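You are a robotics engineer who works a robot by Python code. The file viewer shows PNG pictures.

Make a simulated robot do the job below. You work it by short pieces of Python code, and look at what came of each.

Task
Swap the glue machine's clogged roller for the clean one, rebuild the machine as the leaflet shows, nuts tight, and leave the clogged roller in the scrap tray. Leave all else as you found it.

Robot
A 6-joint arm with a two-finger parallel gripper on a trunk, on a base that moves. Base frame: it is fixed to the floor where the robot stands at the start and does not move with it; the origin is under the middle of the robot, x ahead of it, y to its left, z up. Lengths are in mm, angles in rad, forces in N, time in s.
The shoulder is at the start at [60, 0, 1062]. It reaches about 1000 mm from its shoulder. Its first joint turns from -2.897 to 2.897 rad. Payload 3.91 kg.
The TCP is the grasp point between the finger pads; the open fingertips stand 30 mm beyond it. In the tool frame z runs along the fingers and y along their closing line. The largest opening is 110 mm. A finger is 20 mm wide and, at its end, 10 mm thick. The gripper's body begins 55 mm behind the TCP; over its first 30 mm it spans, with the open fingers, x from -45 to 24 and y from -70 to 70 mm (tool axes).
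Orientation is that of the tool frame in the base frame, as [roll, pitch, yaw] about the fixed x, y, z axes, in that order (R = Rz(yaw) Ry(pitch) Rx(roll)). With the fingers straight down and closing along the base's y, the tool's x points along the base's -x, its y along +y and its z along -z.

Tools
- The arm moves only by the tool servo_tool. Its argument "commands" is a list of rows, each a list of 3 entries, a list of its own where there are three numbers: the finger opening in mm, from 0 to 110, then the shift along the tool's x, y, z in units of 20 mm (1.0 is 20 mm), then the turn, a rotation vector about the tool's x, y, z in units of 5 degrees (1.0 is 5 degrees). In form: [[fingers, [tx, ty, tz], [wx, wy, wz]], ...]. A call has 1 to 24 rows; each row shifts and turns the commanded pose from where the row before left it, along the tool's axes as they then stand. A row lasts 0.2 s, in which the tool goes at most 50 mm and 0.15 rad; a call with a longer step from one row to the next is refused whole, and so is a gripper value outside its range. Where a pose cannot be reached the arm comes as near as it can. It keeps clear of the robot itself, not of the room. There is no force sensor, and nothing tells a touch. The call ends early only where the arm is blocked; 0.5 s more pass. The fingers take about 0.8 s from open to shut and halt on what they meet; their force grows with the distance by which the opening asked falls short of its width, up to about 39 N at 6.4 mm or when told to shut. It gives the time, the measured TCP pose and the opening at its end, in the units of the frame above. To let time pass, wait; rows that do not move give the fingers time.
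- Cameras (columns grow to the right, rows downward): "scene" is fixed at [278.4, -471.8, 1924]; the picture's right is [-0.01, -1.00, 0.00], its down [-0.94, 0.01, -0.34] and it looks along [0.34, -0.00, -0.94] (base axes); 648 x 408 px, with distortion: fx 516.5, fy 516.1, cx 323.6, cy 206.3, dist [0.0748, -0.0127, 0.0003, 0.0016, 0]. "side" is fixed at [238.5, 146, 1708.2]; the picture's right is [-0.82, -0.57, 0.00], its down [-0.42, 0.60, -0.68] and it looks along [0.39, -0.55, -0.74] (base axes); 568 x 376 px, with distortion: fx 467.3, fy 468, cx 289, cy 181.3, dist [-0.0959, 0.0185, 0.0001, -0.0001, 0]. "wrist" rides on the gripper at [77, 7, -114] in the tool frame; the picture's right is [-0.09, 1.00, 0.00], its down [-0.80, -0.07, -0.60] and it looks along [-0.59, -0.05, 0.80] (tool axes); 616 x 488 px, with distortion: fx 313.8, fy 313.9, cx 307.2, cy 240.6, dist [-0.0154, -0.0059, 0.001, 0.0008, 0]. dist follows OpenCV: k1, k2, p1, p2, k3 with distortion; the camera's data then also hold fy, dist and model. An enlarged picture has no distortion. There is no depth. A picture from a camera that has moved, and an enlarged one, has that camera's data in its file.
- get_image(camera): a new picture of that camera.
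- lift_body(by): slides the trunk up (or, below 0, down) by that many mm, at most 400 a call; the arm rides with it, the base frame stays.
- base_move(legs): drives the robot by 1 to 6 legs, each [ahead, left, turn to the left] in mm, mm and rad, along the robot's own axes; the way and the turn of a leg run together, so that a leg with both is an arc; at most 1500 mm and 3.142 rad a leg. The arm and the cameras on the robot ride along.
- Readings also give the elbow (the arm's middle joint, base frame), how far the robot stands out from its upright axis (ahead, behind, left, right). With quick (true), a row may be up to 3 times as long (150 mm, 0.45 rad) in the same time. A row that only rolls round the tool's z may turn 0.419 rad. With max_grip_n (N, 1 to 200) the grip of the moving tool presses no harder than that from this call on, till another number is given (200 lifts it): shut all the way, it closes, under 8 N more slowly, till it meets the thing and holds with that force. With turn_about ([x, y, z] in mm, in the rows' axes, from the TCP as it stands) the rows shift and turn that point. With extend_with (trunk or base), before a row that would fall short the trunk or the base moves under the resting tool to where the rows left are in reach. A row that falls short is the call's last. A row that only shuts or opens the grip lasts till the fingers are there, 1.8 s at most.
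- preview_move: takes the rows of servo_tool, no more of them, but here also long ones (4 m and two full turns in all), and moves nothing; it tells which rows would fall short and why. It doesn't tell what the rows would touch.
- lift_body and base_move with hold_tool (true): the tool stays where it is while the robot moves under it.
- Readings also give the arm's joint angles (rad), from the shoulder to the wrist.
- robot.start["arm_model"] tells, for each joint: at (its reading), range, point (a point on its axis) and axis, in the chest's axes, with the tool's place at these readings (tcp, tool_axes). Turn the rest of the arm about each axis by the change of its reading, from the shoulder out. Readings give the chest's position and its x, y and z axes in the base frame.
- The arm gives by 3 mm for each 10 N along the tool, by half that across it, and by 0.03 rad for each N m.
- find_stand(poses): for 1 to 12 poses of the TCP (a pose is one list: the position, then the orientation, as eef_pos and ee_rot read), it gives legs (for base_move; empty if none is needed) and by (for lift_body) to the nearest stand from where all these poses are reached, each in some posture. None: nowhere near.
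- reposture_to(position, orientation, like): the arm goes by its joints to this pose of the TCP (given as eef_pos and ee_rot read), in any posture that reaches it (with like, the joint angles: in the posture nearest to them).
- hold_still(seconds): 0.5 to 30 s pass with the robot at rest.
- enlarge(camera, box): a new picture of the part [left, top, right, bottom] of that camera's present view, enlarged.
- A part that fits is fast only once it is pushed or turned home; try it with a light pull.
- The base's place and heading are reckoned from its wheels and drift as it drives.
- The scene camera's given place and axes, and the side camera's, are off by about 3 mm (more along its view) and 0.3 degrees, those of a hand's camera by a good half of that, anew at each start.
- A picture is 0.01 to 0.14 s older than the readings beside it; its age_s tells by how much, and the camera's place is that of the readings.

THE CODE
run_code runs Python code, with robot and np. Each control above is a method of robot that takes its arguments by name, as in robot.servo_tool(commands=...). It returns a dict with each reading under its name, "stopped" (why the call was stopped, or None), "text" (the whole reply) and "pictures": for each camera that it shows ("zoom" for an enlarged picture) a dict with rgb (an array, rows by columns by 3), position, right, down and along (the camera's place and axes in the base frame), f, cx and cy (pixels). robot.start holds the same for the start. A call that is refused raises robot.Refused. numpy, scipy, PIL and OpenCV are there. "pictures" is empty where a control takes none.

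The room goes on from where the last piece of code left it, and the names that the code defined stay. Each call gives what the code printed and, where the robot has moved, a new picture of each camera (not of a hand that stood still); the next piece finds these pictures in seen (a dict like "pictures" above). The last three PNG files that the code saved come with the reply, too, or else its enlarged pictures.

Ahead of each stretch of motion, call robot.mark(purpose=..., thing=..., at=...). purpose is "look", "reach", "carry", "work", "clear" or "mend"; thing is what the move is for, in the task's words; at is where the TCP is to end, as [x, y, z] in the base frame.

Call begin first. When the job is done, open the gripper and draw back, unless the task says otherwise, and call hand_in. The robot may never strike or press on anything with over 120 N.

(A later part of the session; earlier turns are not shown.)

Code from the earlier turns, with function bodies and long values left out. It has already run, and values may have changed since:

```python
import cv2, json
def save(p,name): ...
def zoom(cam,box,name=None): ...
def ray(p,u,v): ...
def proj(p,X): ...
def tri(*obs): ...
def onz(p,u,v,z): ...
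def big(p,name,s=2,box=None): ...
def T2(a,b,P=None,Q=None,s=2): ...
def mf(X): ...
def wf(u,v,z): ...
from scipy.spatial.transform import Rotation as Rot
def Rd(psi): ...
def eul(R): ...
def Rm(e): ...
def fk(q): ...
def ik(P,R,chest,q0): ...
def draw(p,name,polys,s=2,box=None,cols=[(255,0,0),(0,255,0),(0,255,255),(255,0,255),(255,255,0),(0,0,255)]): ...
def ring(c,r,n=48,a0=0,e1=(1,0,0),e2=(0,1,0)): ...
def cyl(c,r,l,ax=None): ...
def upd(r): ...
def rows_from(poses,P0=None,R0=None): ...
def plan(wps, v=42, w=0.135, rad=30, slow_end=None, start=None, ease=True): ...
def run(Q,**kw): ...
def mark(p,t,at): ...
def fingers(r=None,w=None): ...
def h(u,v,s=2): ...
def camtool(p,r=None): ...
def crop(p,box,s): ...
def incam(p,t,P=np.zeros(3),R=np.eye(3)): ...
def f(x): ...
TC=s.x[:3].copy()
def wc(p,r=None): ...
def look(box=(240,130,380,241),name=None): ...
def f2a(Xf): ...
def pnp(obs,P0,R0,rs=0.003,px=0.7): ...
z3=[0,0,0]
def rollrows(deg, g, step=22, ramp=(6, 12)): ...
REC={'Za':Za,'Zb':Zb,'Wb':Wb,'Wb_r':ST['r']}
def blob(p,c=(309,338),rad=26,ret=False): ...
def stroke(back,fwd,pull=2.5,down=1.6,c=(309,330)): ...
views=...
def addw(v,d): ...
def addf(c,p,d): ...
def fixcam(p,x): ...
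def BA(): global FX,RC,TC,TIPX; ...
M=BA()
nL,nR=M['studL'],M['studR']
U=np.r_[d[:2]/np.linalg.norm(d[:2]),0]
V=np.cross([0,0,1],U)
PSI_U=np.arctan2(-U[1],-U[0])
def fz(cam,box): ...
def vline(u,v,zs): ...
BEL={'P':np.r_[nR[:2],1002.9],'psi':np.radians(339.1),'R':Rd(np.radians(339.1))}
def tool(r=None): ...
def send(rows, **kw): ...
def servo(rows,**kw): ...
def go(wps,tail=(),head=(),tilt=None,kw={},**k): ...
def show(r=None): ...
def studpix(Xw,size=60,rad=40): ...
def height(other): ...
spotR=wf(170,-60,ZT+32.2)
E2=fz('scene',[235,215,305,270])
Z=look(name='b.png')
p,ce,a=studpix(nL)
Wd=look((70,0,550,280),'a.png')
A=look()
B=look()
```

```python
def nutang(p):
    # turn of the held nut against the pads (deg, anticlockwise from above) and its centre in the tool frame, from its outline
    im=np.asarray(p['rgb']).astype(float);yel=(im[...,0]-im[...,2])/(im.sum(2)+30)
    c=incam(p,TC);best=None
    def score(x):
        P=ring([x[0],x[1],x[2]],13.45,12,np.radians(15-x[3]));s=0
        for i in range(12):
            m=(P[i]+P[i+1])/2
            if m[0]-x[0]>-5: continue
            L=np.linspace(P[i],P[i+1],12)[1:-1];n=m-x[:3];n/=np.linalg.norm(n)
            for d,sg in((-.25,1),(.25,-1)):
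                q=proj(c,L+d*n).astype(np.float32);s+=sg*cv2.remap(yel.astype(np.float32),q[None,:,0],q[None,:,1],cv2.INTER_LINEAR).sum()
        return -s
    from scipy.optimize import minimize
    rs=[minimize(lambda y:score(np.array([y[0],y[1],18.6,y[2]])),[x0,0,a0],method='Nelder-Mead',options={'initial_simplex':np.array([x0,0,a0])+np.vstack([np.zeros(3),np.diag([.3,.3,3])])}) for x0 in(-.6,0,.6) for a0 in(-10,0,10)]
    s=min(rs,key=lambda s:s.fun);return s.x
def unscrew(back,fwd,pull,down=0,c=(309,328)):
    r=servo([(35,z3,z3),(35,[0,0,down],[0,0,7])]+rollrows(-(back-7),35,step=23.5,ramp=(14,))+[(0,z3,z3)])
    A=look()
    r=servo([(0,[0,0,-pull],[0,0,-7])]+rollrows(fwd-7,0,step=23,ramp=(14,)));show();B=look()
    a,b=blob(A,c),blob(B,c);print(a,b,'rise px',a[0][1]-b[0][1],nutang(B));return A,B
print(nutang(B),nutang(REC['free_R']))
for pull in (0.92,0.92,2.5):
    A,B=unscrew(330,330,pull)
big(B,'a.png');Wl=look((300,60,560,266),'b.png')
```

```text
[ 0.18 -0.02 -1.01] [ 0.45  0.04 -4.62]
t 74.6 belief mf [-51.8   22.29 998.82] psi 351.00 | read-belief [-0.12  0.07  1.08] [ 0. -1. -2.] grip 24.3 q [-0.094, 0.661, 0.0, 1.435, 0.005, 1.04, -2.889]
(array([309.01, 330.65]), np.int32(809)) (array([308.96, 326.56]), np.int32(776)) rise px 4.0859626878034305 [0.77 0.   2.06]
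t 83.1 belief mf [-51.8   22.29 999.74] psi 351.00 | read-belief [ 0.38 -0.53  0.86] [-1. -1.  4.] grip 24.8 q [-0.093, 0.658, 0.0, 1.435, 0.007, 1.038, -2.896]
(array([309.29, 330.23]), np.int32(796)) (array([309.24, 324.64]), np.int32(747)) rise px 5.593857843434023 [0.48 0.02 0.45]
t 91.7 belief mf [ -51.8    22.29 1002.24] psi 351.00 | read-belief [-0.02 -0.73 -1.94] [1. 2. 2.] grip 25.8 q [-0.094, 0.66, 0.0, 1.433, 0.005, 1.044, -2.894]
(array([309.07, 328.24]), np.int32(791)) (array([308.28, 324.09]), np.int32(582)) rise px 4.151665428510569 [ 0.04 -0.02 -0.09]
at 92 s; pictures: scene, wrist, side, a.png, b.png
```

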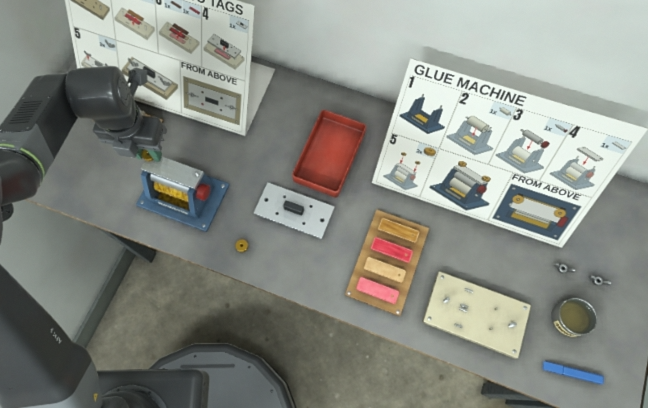

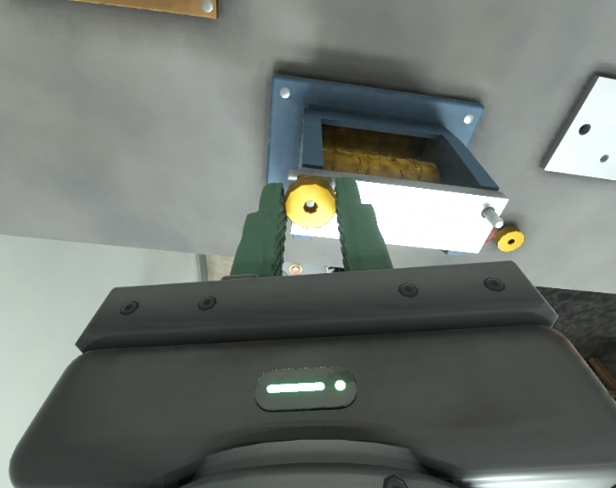

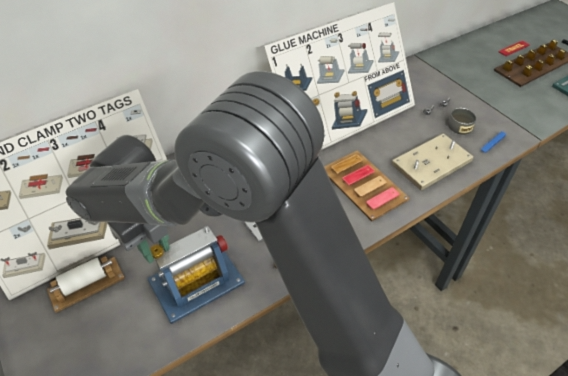

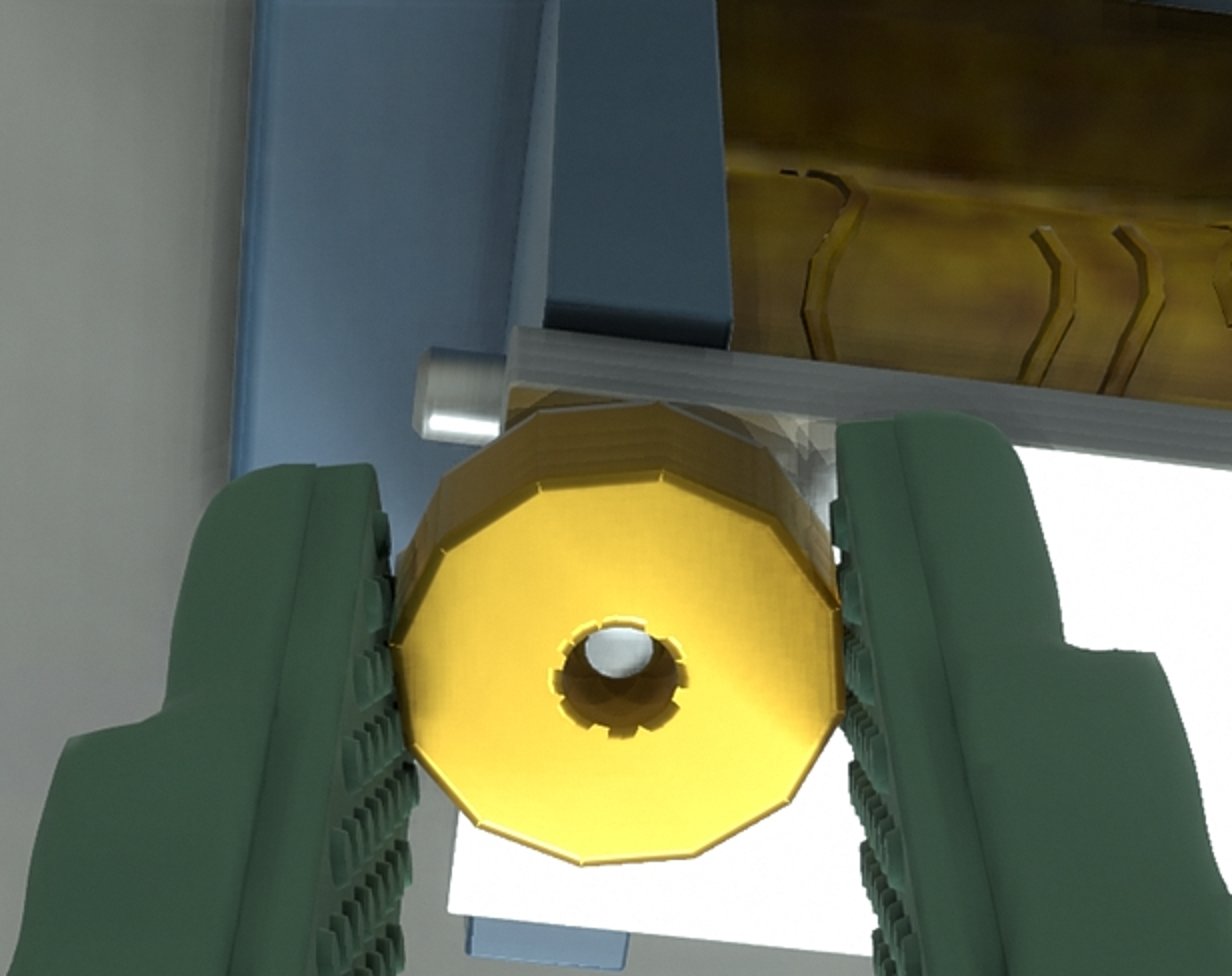

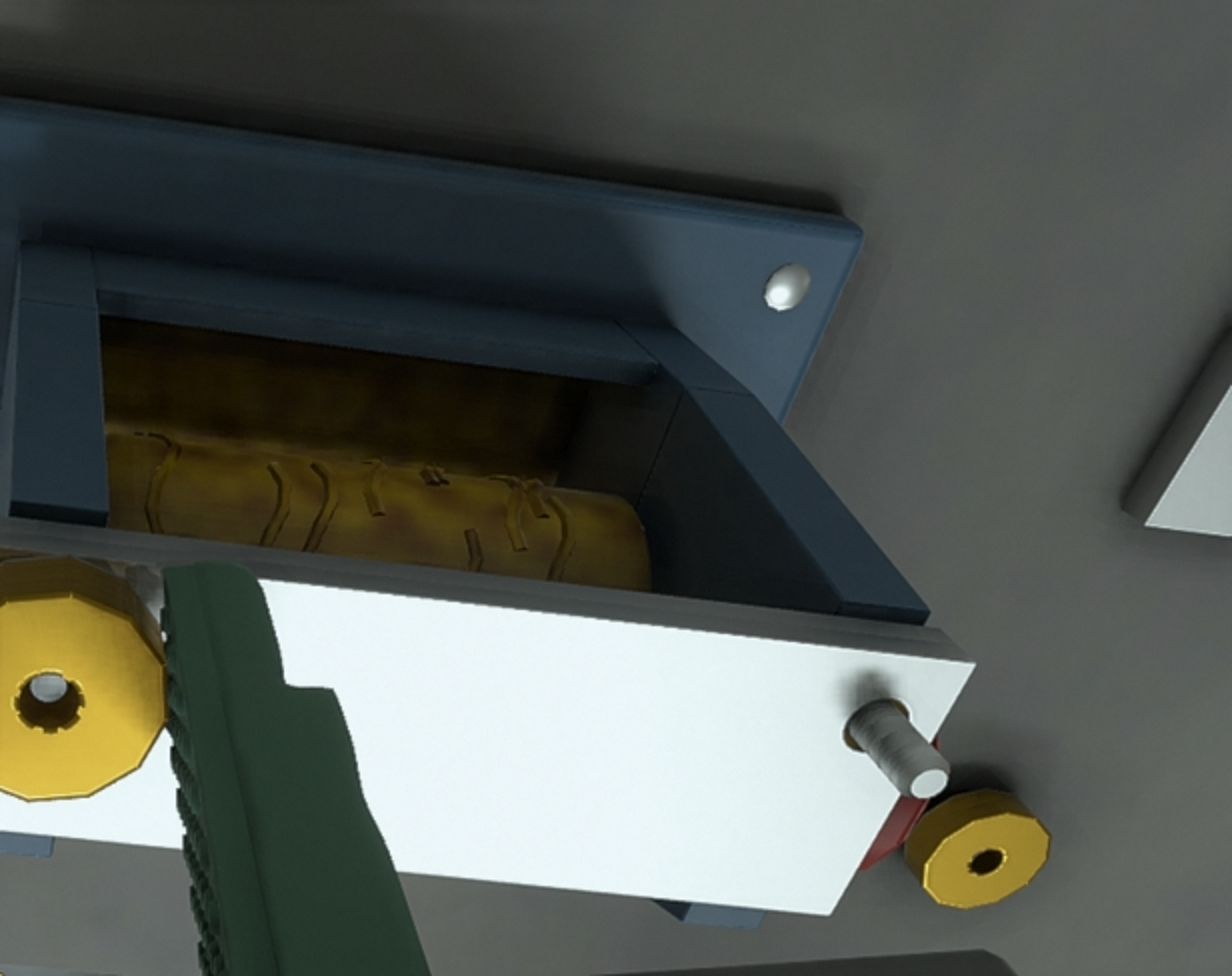

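```python
views['Wl']=(Wl,np.r_[nL[:2],1000.7],BEL['R'].copy());addw('Wl',{'studR':(929,783),'rivBR':(787,286),'plateFR':(831,915)})
A,B=unscrew(240,240,2.5,down=1.55)
big(A,'a.png');big(B,'b.png')
Wl2=look((300,60,560,266),'c.png')
```

```text
t 98.7 belief mf [ -51.8    22.29 1003.19] psi 351.00 | read-belief [ 0.28 -0.73  0.61] [ 3. -0. -2.] grip 24.6 q [-0.093, 0.656, 0.0, 1.429, 0.009, 1.049, -2.89]
(array([309.72, 322.3 ]), np.int32(517)) (array([301.91, 305.51]), np.int32(35)) rise px 16.789389334070165 [ 0.67 -0.01  1.89]
at 99 s; pictures: scene, wrist, side, a.png, b.png, c.png
```

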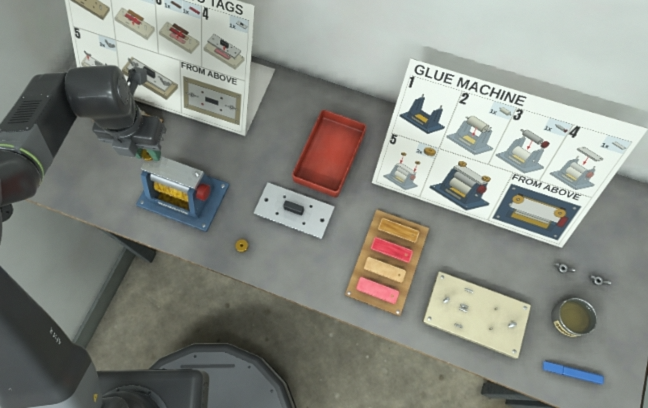

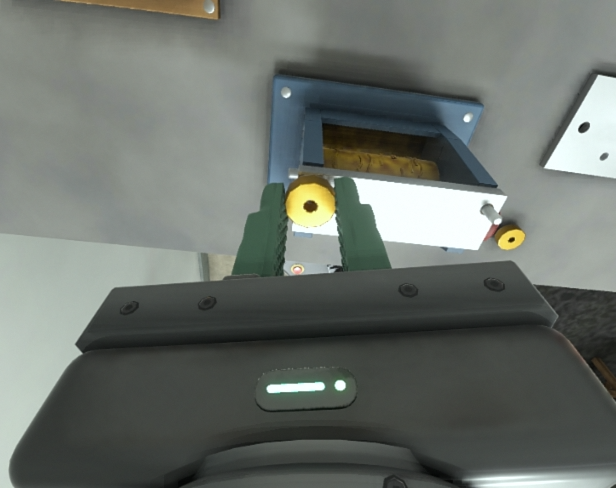

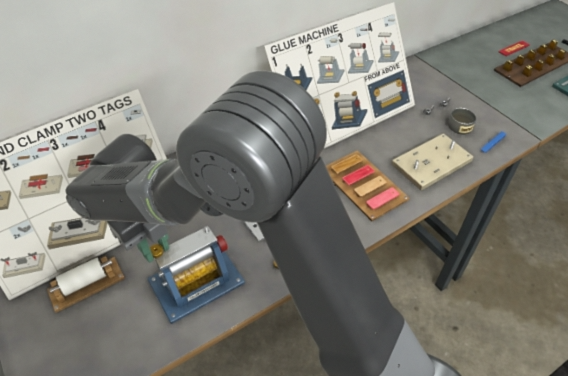

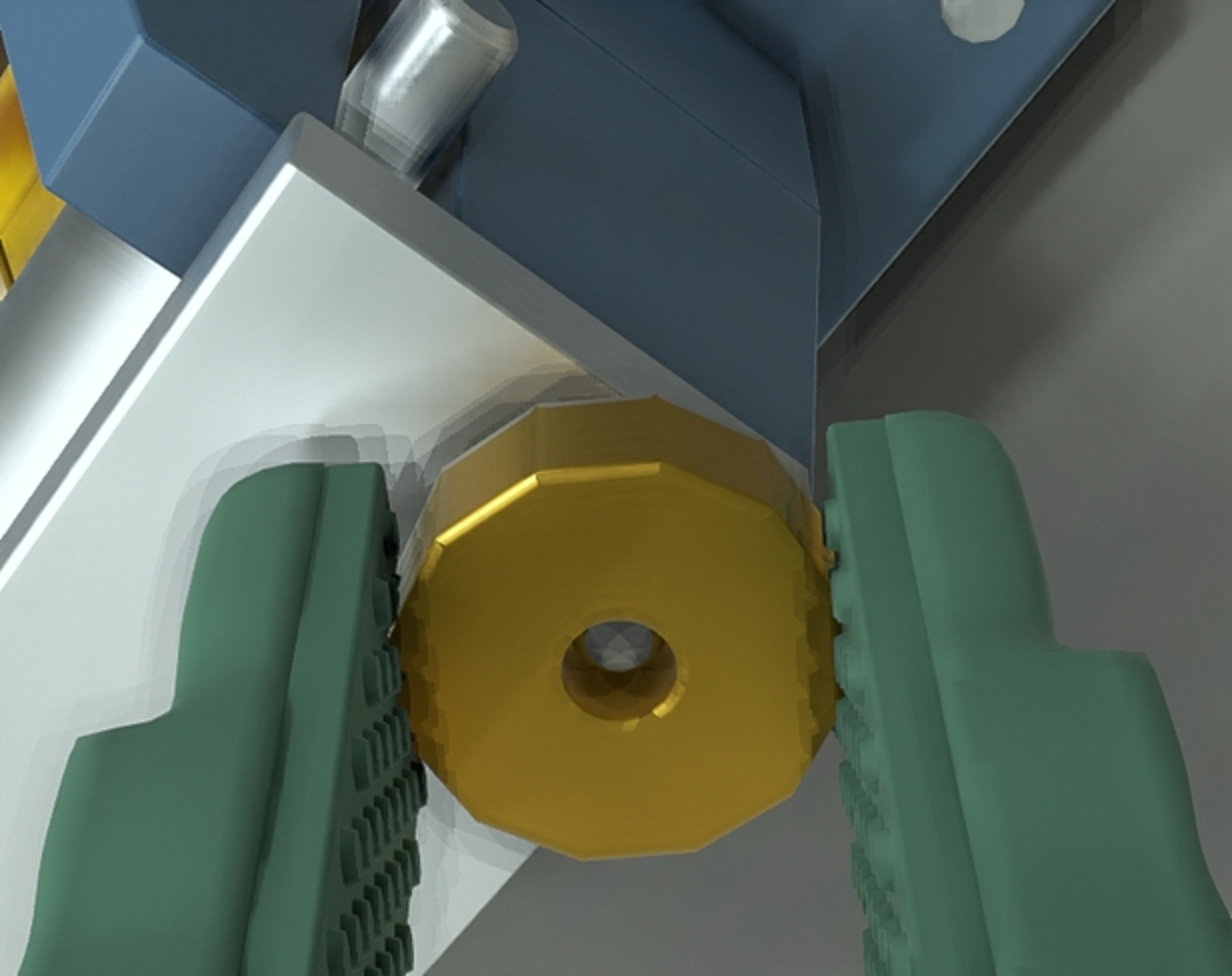

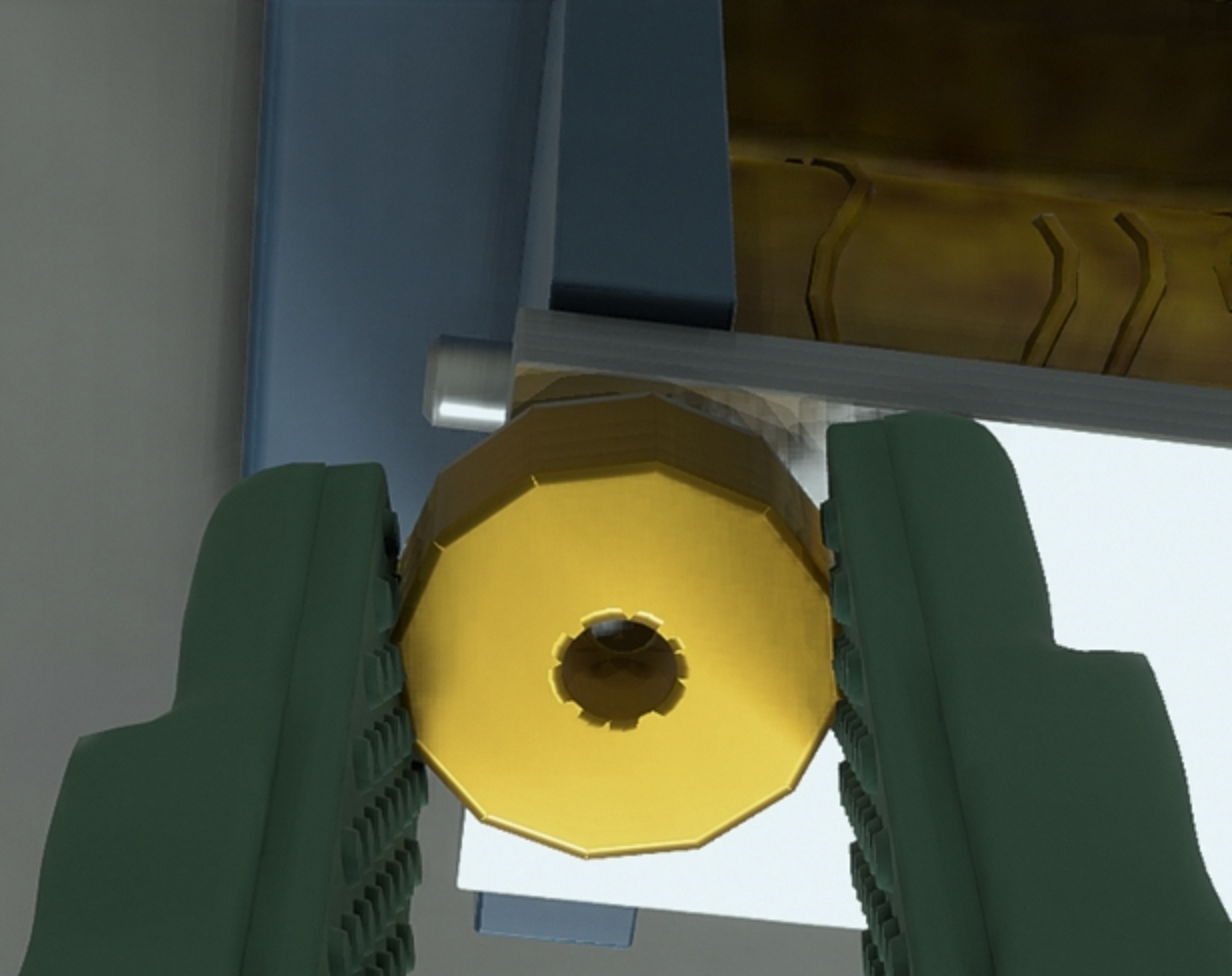

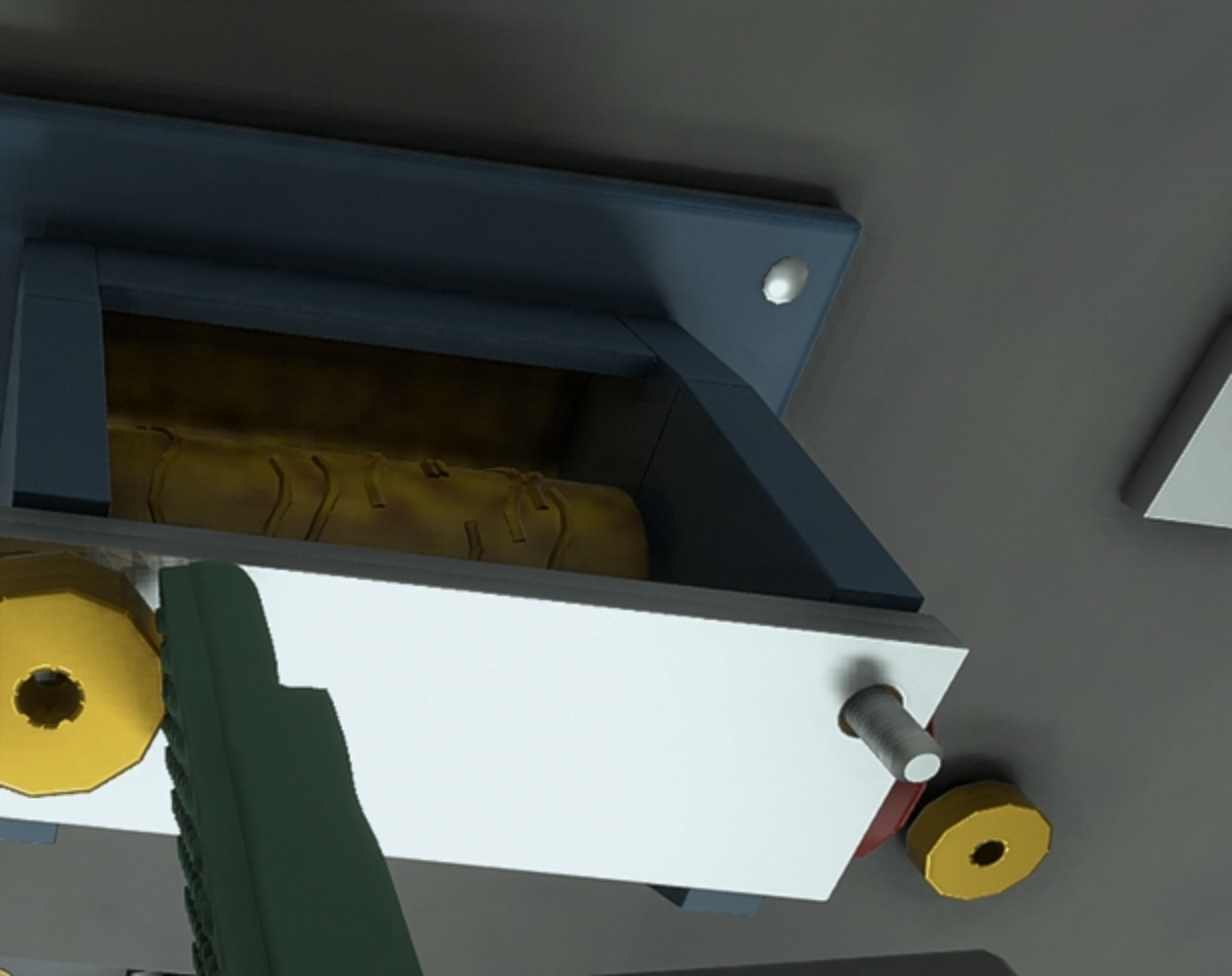

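```python
spotL=wf(-142,-88,882.9)
mark('carry','left nut',spotL)
r=go([(np.r_[nL[:2],1018],None,0),(np.r_[nL[:2],1030]-10*U-12*V,np.radians(343),0),(wf(-138,-84,1015),np.radians(290),0),(spotL+[0,0,25],np.radians(261),0),(spotL,None,0)],rad=40,slow_end=(6,4))
Z=look(name='a.png');print(nutang(Z))
mark('clear','left nut',spotL+[0,0,60])
r=servo([(42,z3,z3)]);Z=look(name='b.png');print(nutang(Z));REC['nutL_down']=(Z,BEL['P'].copy(),BEL['R'].copy())
```

```text
17 rows
t 102.6 belief mf [-142.   -88.   882.9] psi 261.00 | read-belief [-1.87 -0.48  0.3 ] [ 5. -2. -1.] grip 24.6 q [-0.379, 0.777, 0.0, 1.682, 0.009, 0.67, -1.04]
[ 0.67 -0.01  5.58]
[1.27 0.02 5.48]
at 103 s; pictures: scene, wrist, side, a.png, b.png
```

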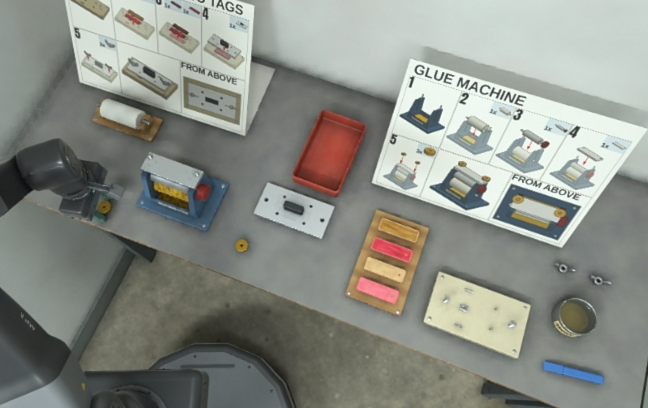

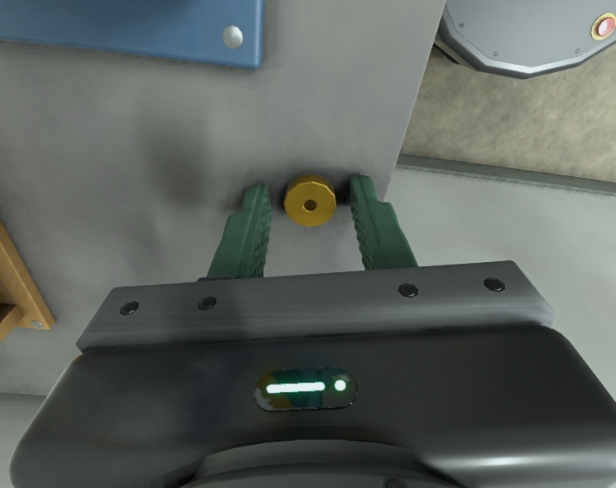

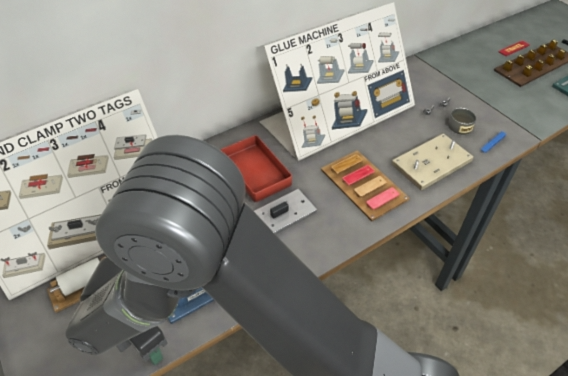

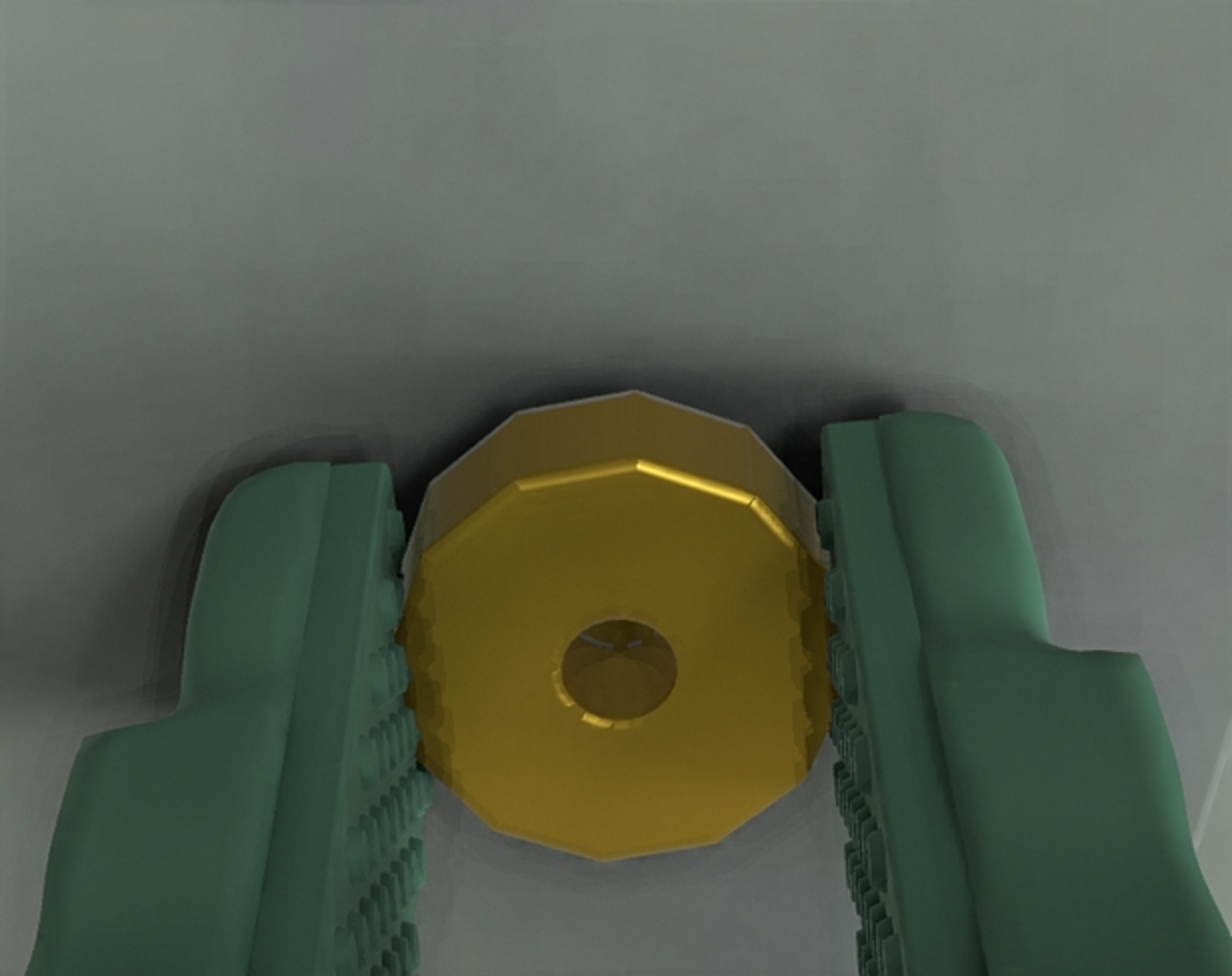

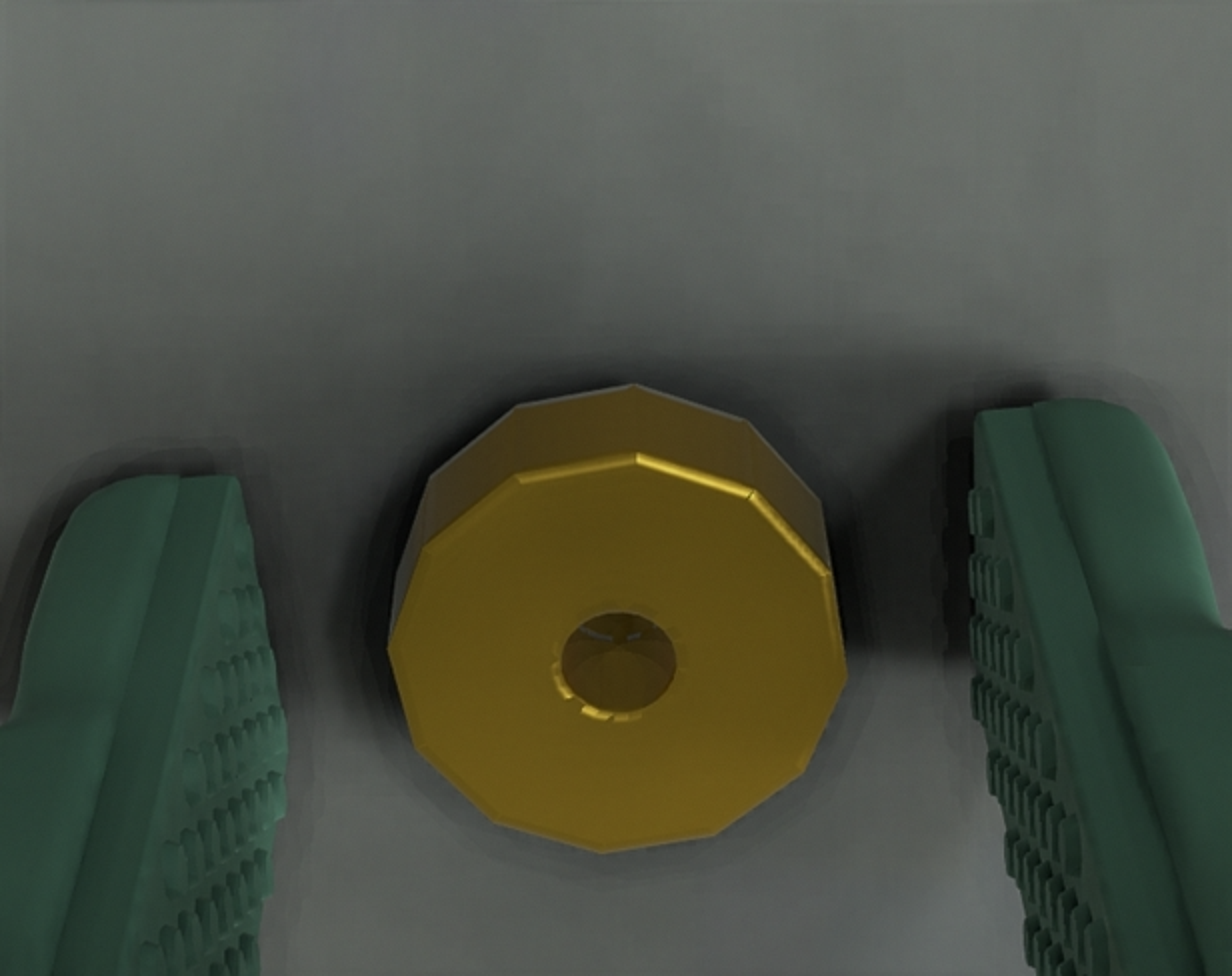

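```python
PSI=PSI_U+np.pi
BEL['R']=Rot.from_rotvec([0.002,-0.0015,0]).as_matrix()@BEL['R'];BEL['P'][2]+=0.2
mark('reach','top plate',wf(0,12.5,988))
r=go([(spotL+[0,0,30],None,44),(wf(-135,-82,1045),np.radians(255),52),(wf(0,12.5,1045),PSI,56),(wf(0,12.5,1012),PSI,56)],rad=60,tilt=z3)
We=look((130,0,490,285),'a.png')
def rect(u0,u1,v0,v1,z): return np.array([wf(u0,v0,z),wf(u1,v0,z),wf(u1,v1,z),wf(u0,v1,z),wf(u0,v0,z)])
draw(We,'b.png',[rect(-59.7,60.2,-7.3,32.3,965),rect(-59.7,60.2,-7.3,32.3,957)]+[[M[k]] for k in ('studL','studR','rivFR','rivBR')])
```

```text
12 rows
t 106.2 belief mf [   0.    12.5 1012. ] psi 248.59 | read-belief [-0.99 -1.29  0.5 ] [ 2.  2. -3.] grip 56.2 q [-0.005, 0.599, 0.0, 1.501, 0.009, 1.037, -1.19]
at 106 s; pictures: scene, wrist, side, a.png, b.png
```

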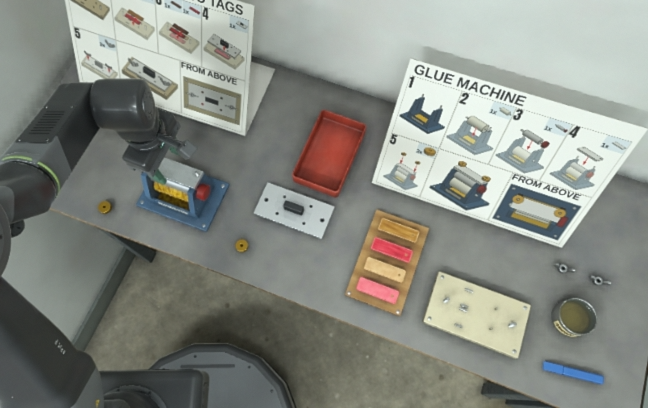

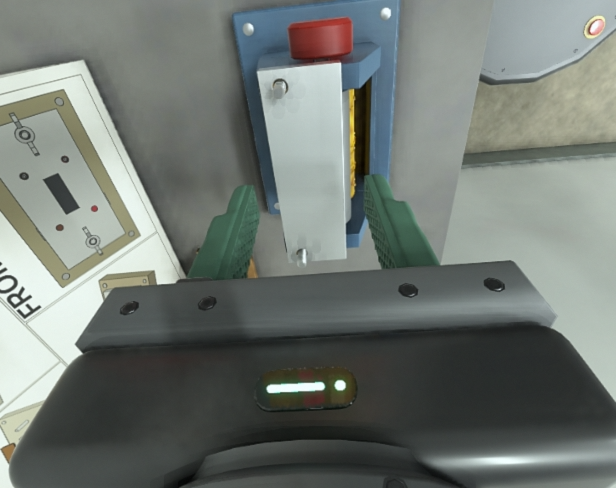

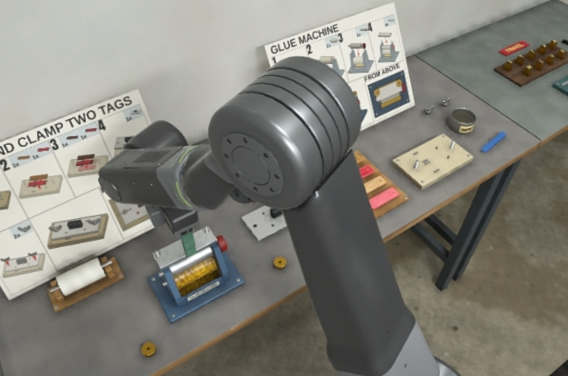

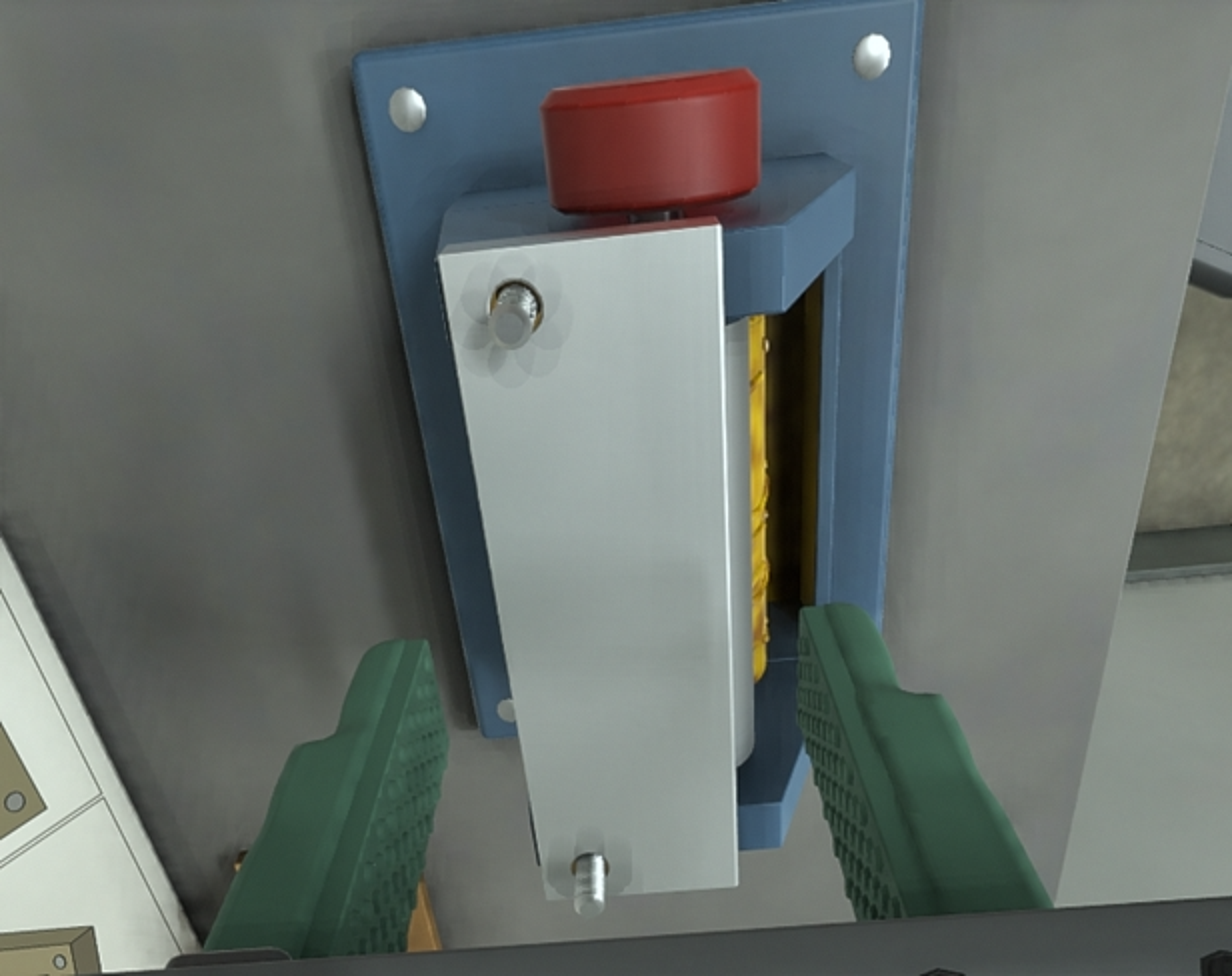

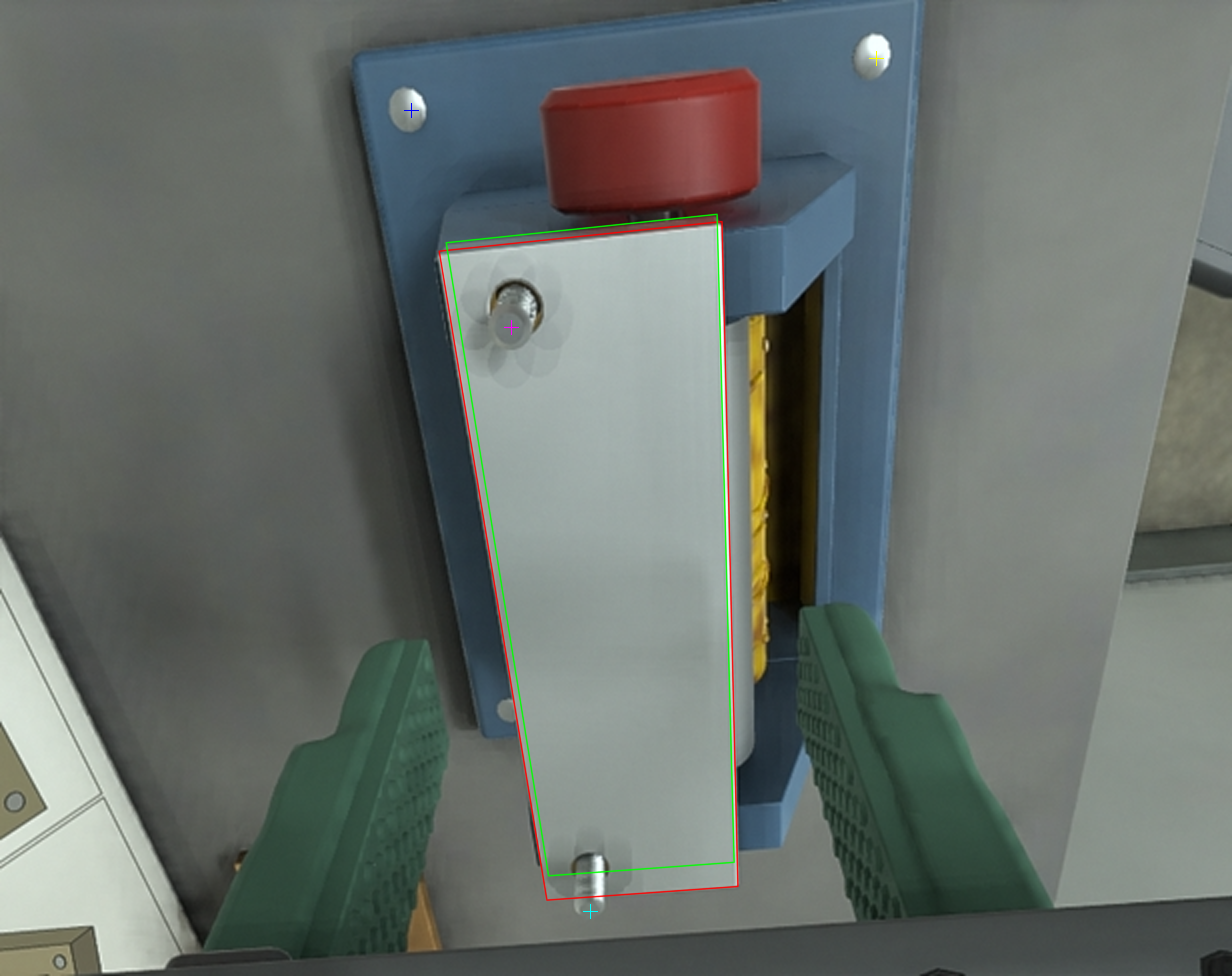

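```python
views['We']=(We,*tool());addw('We',{'rivBR':(408,109),'rivFR':(872,56),'studR':(512,328),'studL':(590,908),'plateFR':(722,224),'plateFL':(738,886),'cheekR_top_outer_front':(783,226),'cheekR_top_inner_front':(783,313),'cheekL_top_inner_front':(781,802),'cheekL_top_outer_front':(780,847)})
r=go([(wf(0,12.6,988.0),PSI,50)],tail=(0,),v=12)
Pa=look((130,0,490,285),'a.png');REC['plate_grip']=(Pa,*tool())
mark('carry','top plate',wf(-232,-30,881))
r=go([(wf(0,12.6,1018),PSI,0)],v=7)
Pb=look((130,0,490,285),'b.png');REC['plate_above']=(Pb,*tool())
```

```text
4 rows
t 108.3 belief mf [ -0.   12.6 988. ] psi 248.59 | read-belief [-0.68 -0.75 -0.7 ] [-1.  2. -4.] grip 39.4 q [-0.007, 0.635, 0.0, 1.524, 0.005, 0.979, -1.187]
5 rows
t 109.7 belief mf [  -0.    12.6 1018. ] psi 248.59 | read-belief [-1.08 -0.25  1.  ] [ 1.  1. -4.] grip 39.4 q [-0.007, 0.59, 0.0, 1.494, 0.005, 1.054, -1.187]
at 110 s; pictures: scene, wrist, side, a.png, b.png
```

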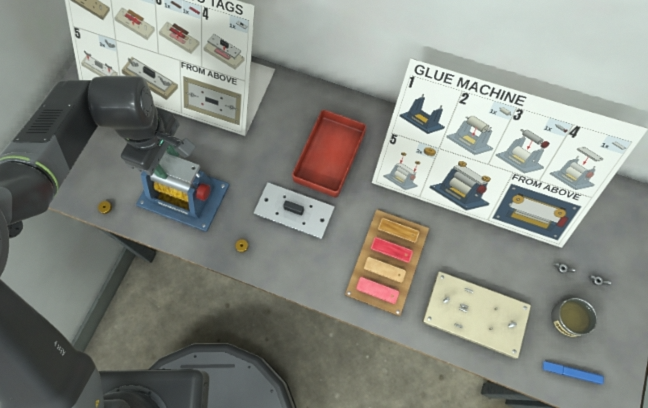

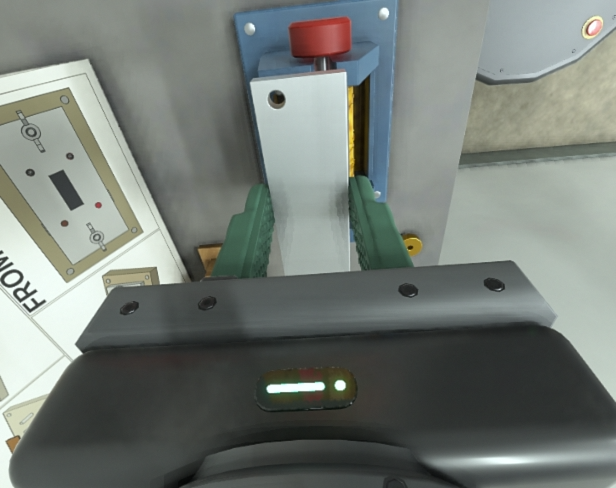

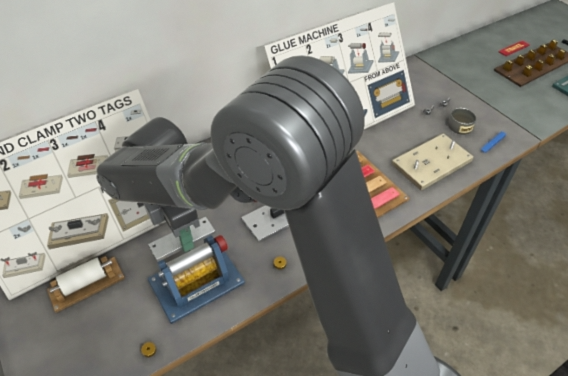

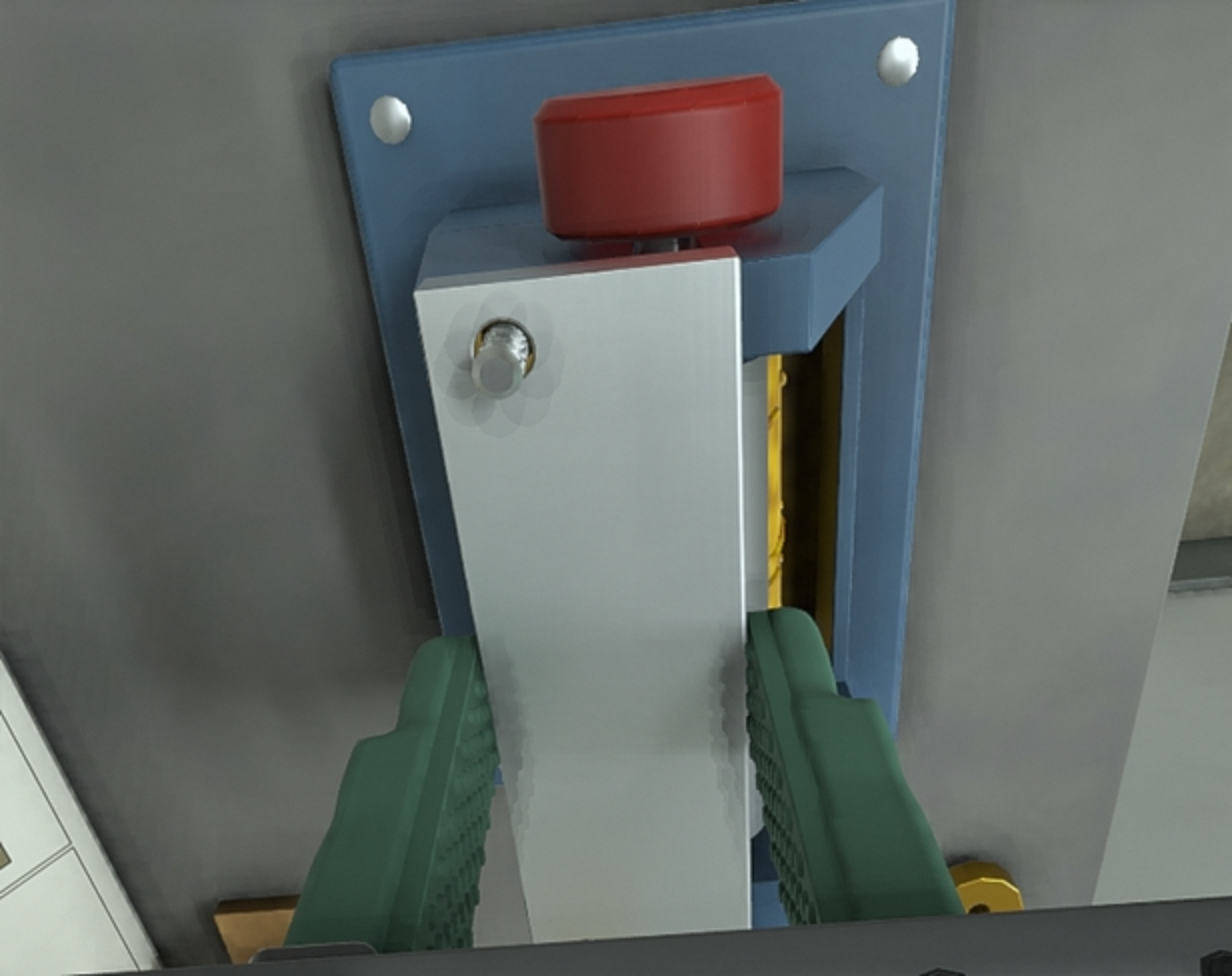

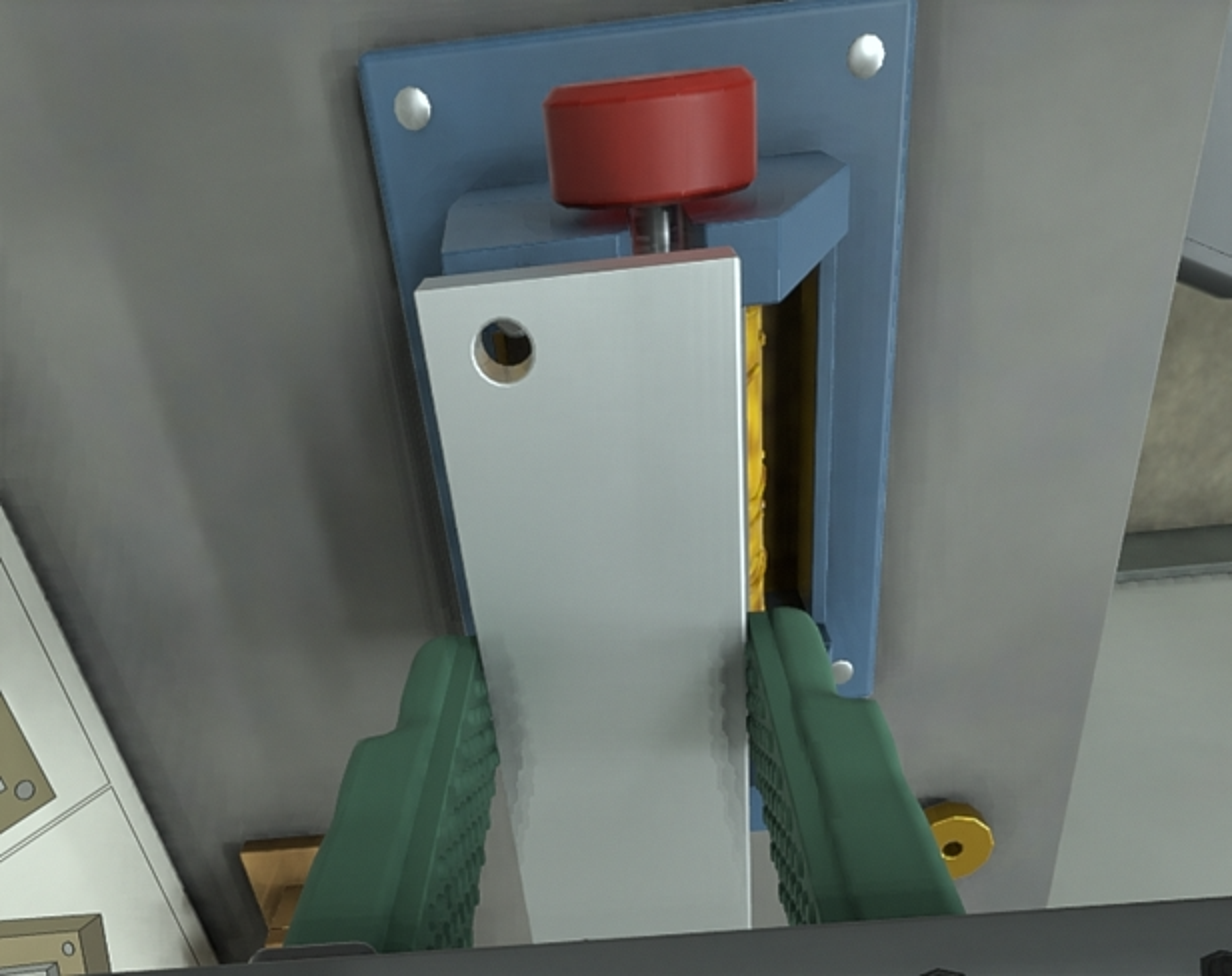

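```python
spotP=wf(-225,-38,880.7)
r=go([(wf(-15,10,1034),PSI,0),(wf(-220,-36,1030),PSI,0),(spotP,PSI,0)],rad=70,slow_end=(6,4))
Pc=look((130,0,490,285),'a.png')
mark('clear','top plate',spotP+[0,0,60])
r=servo([(54,z3,z3)]);Pd=look((130,0,490,285),'b.png');REC['plate_down']=(Pd,*tool())
K1=fz('scene',[130,145,238,235]);big(K1,'c.png')
```

```text
14 rows
t 112.8 belief mf [-225.   -38.   880.7] psi 248.59 | read-belief [-0.82  1.21  0.2 ] [-1.  4. -4.] grip 39.4 q [-0.426, 0.908, 0.0, 1.382, 0.003, 0.848, -0.768]
at 114 s; pictures: scene, wrist, side, a.png, b.png, c.png
```

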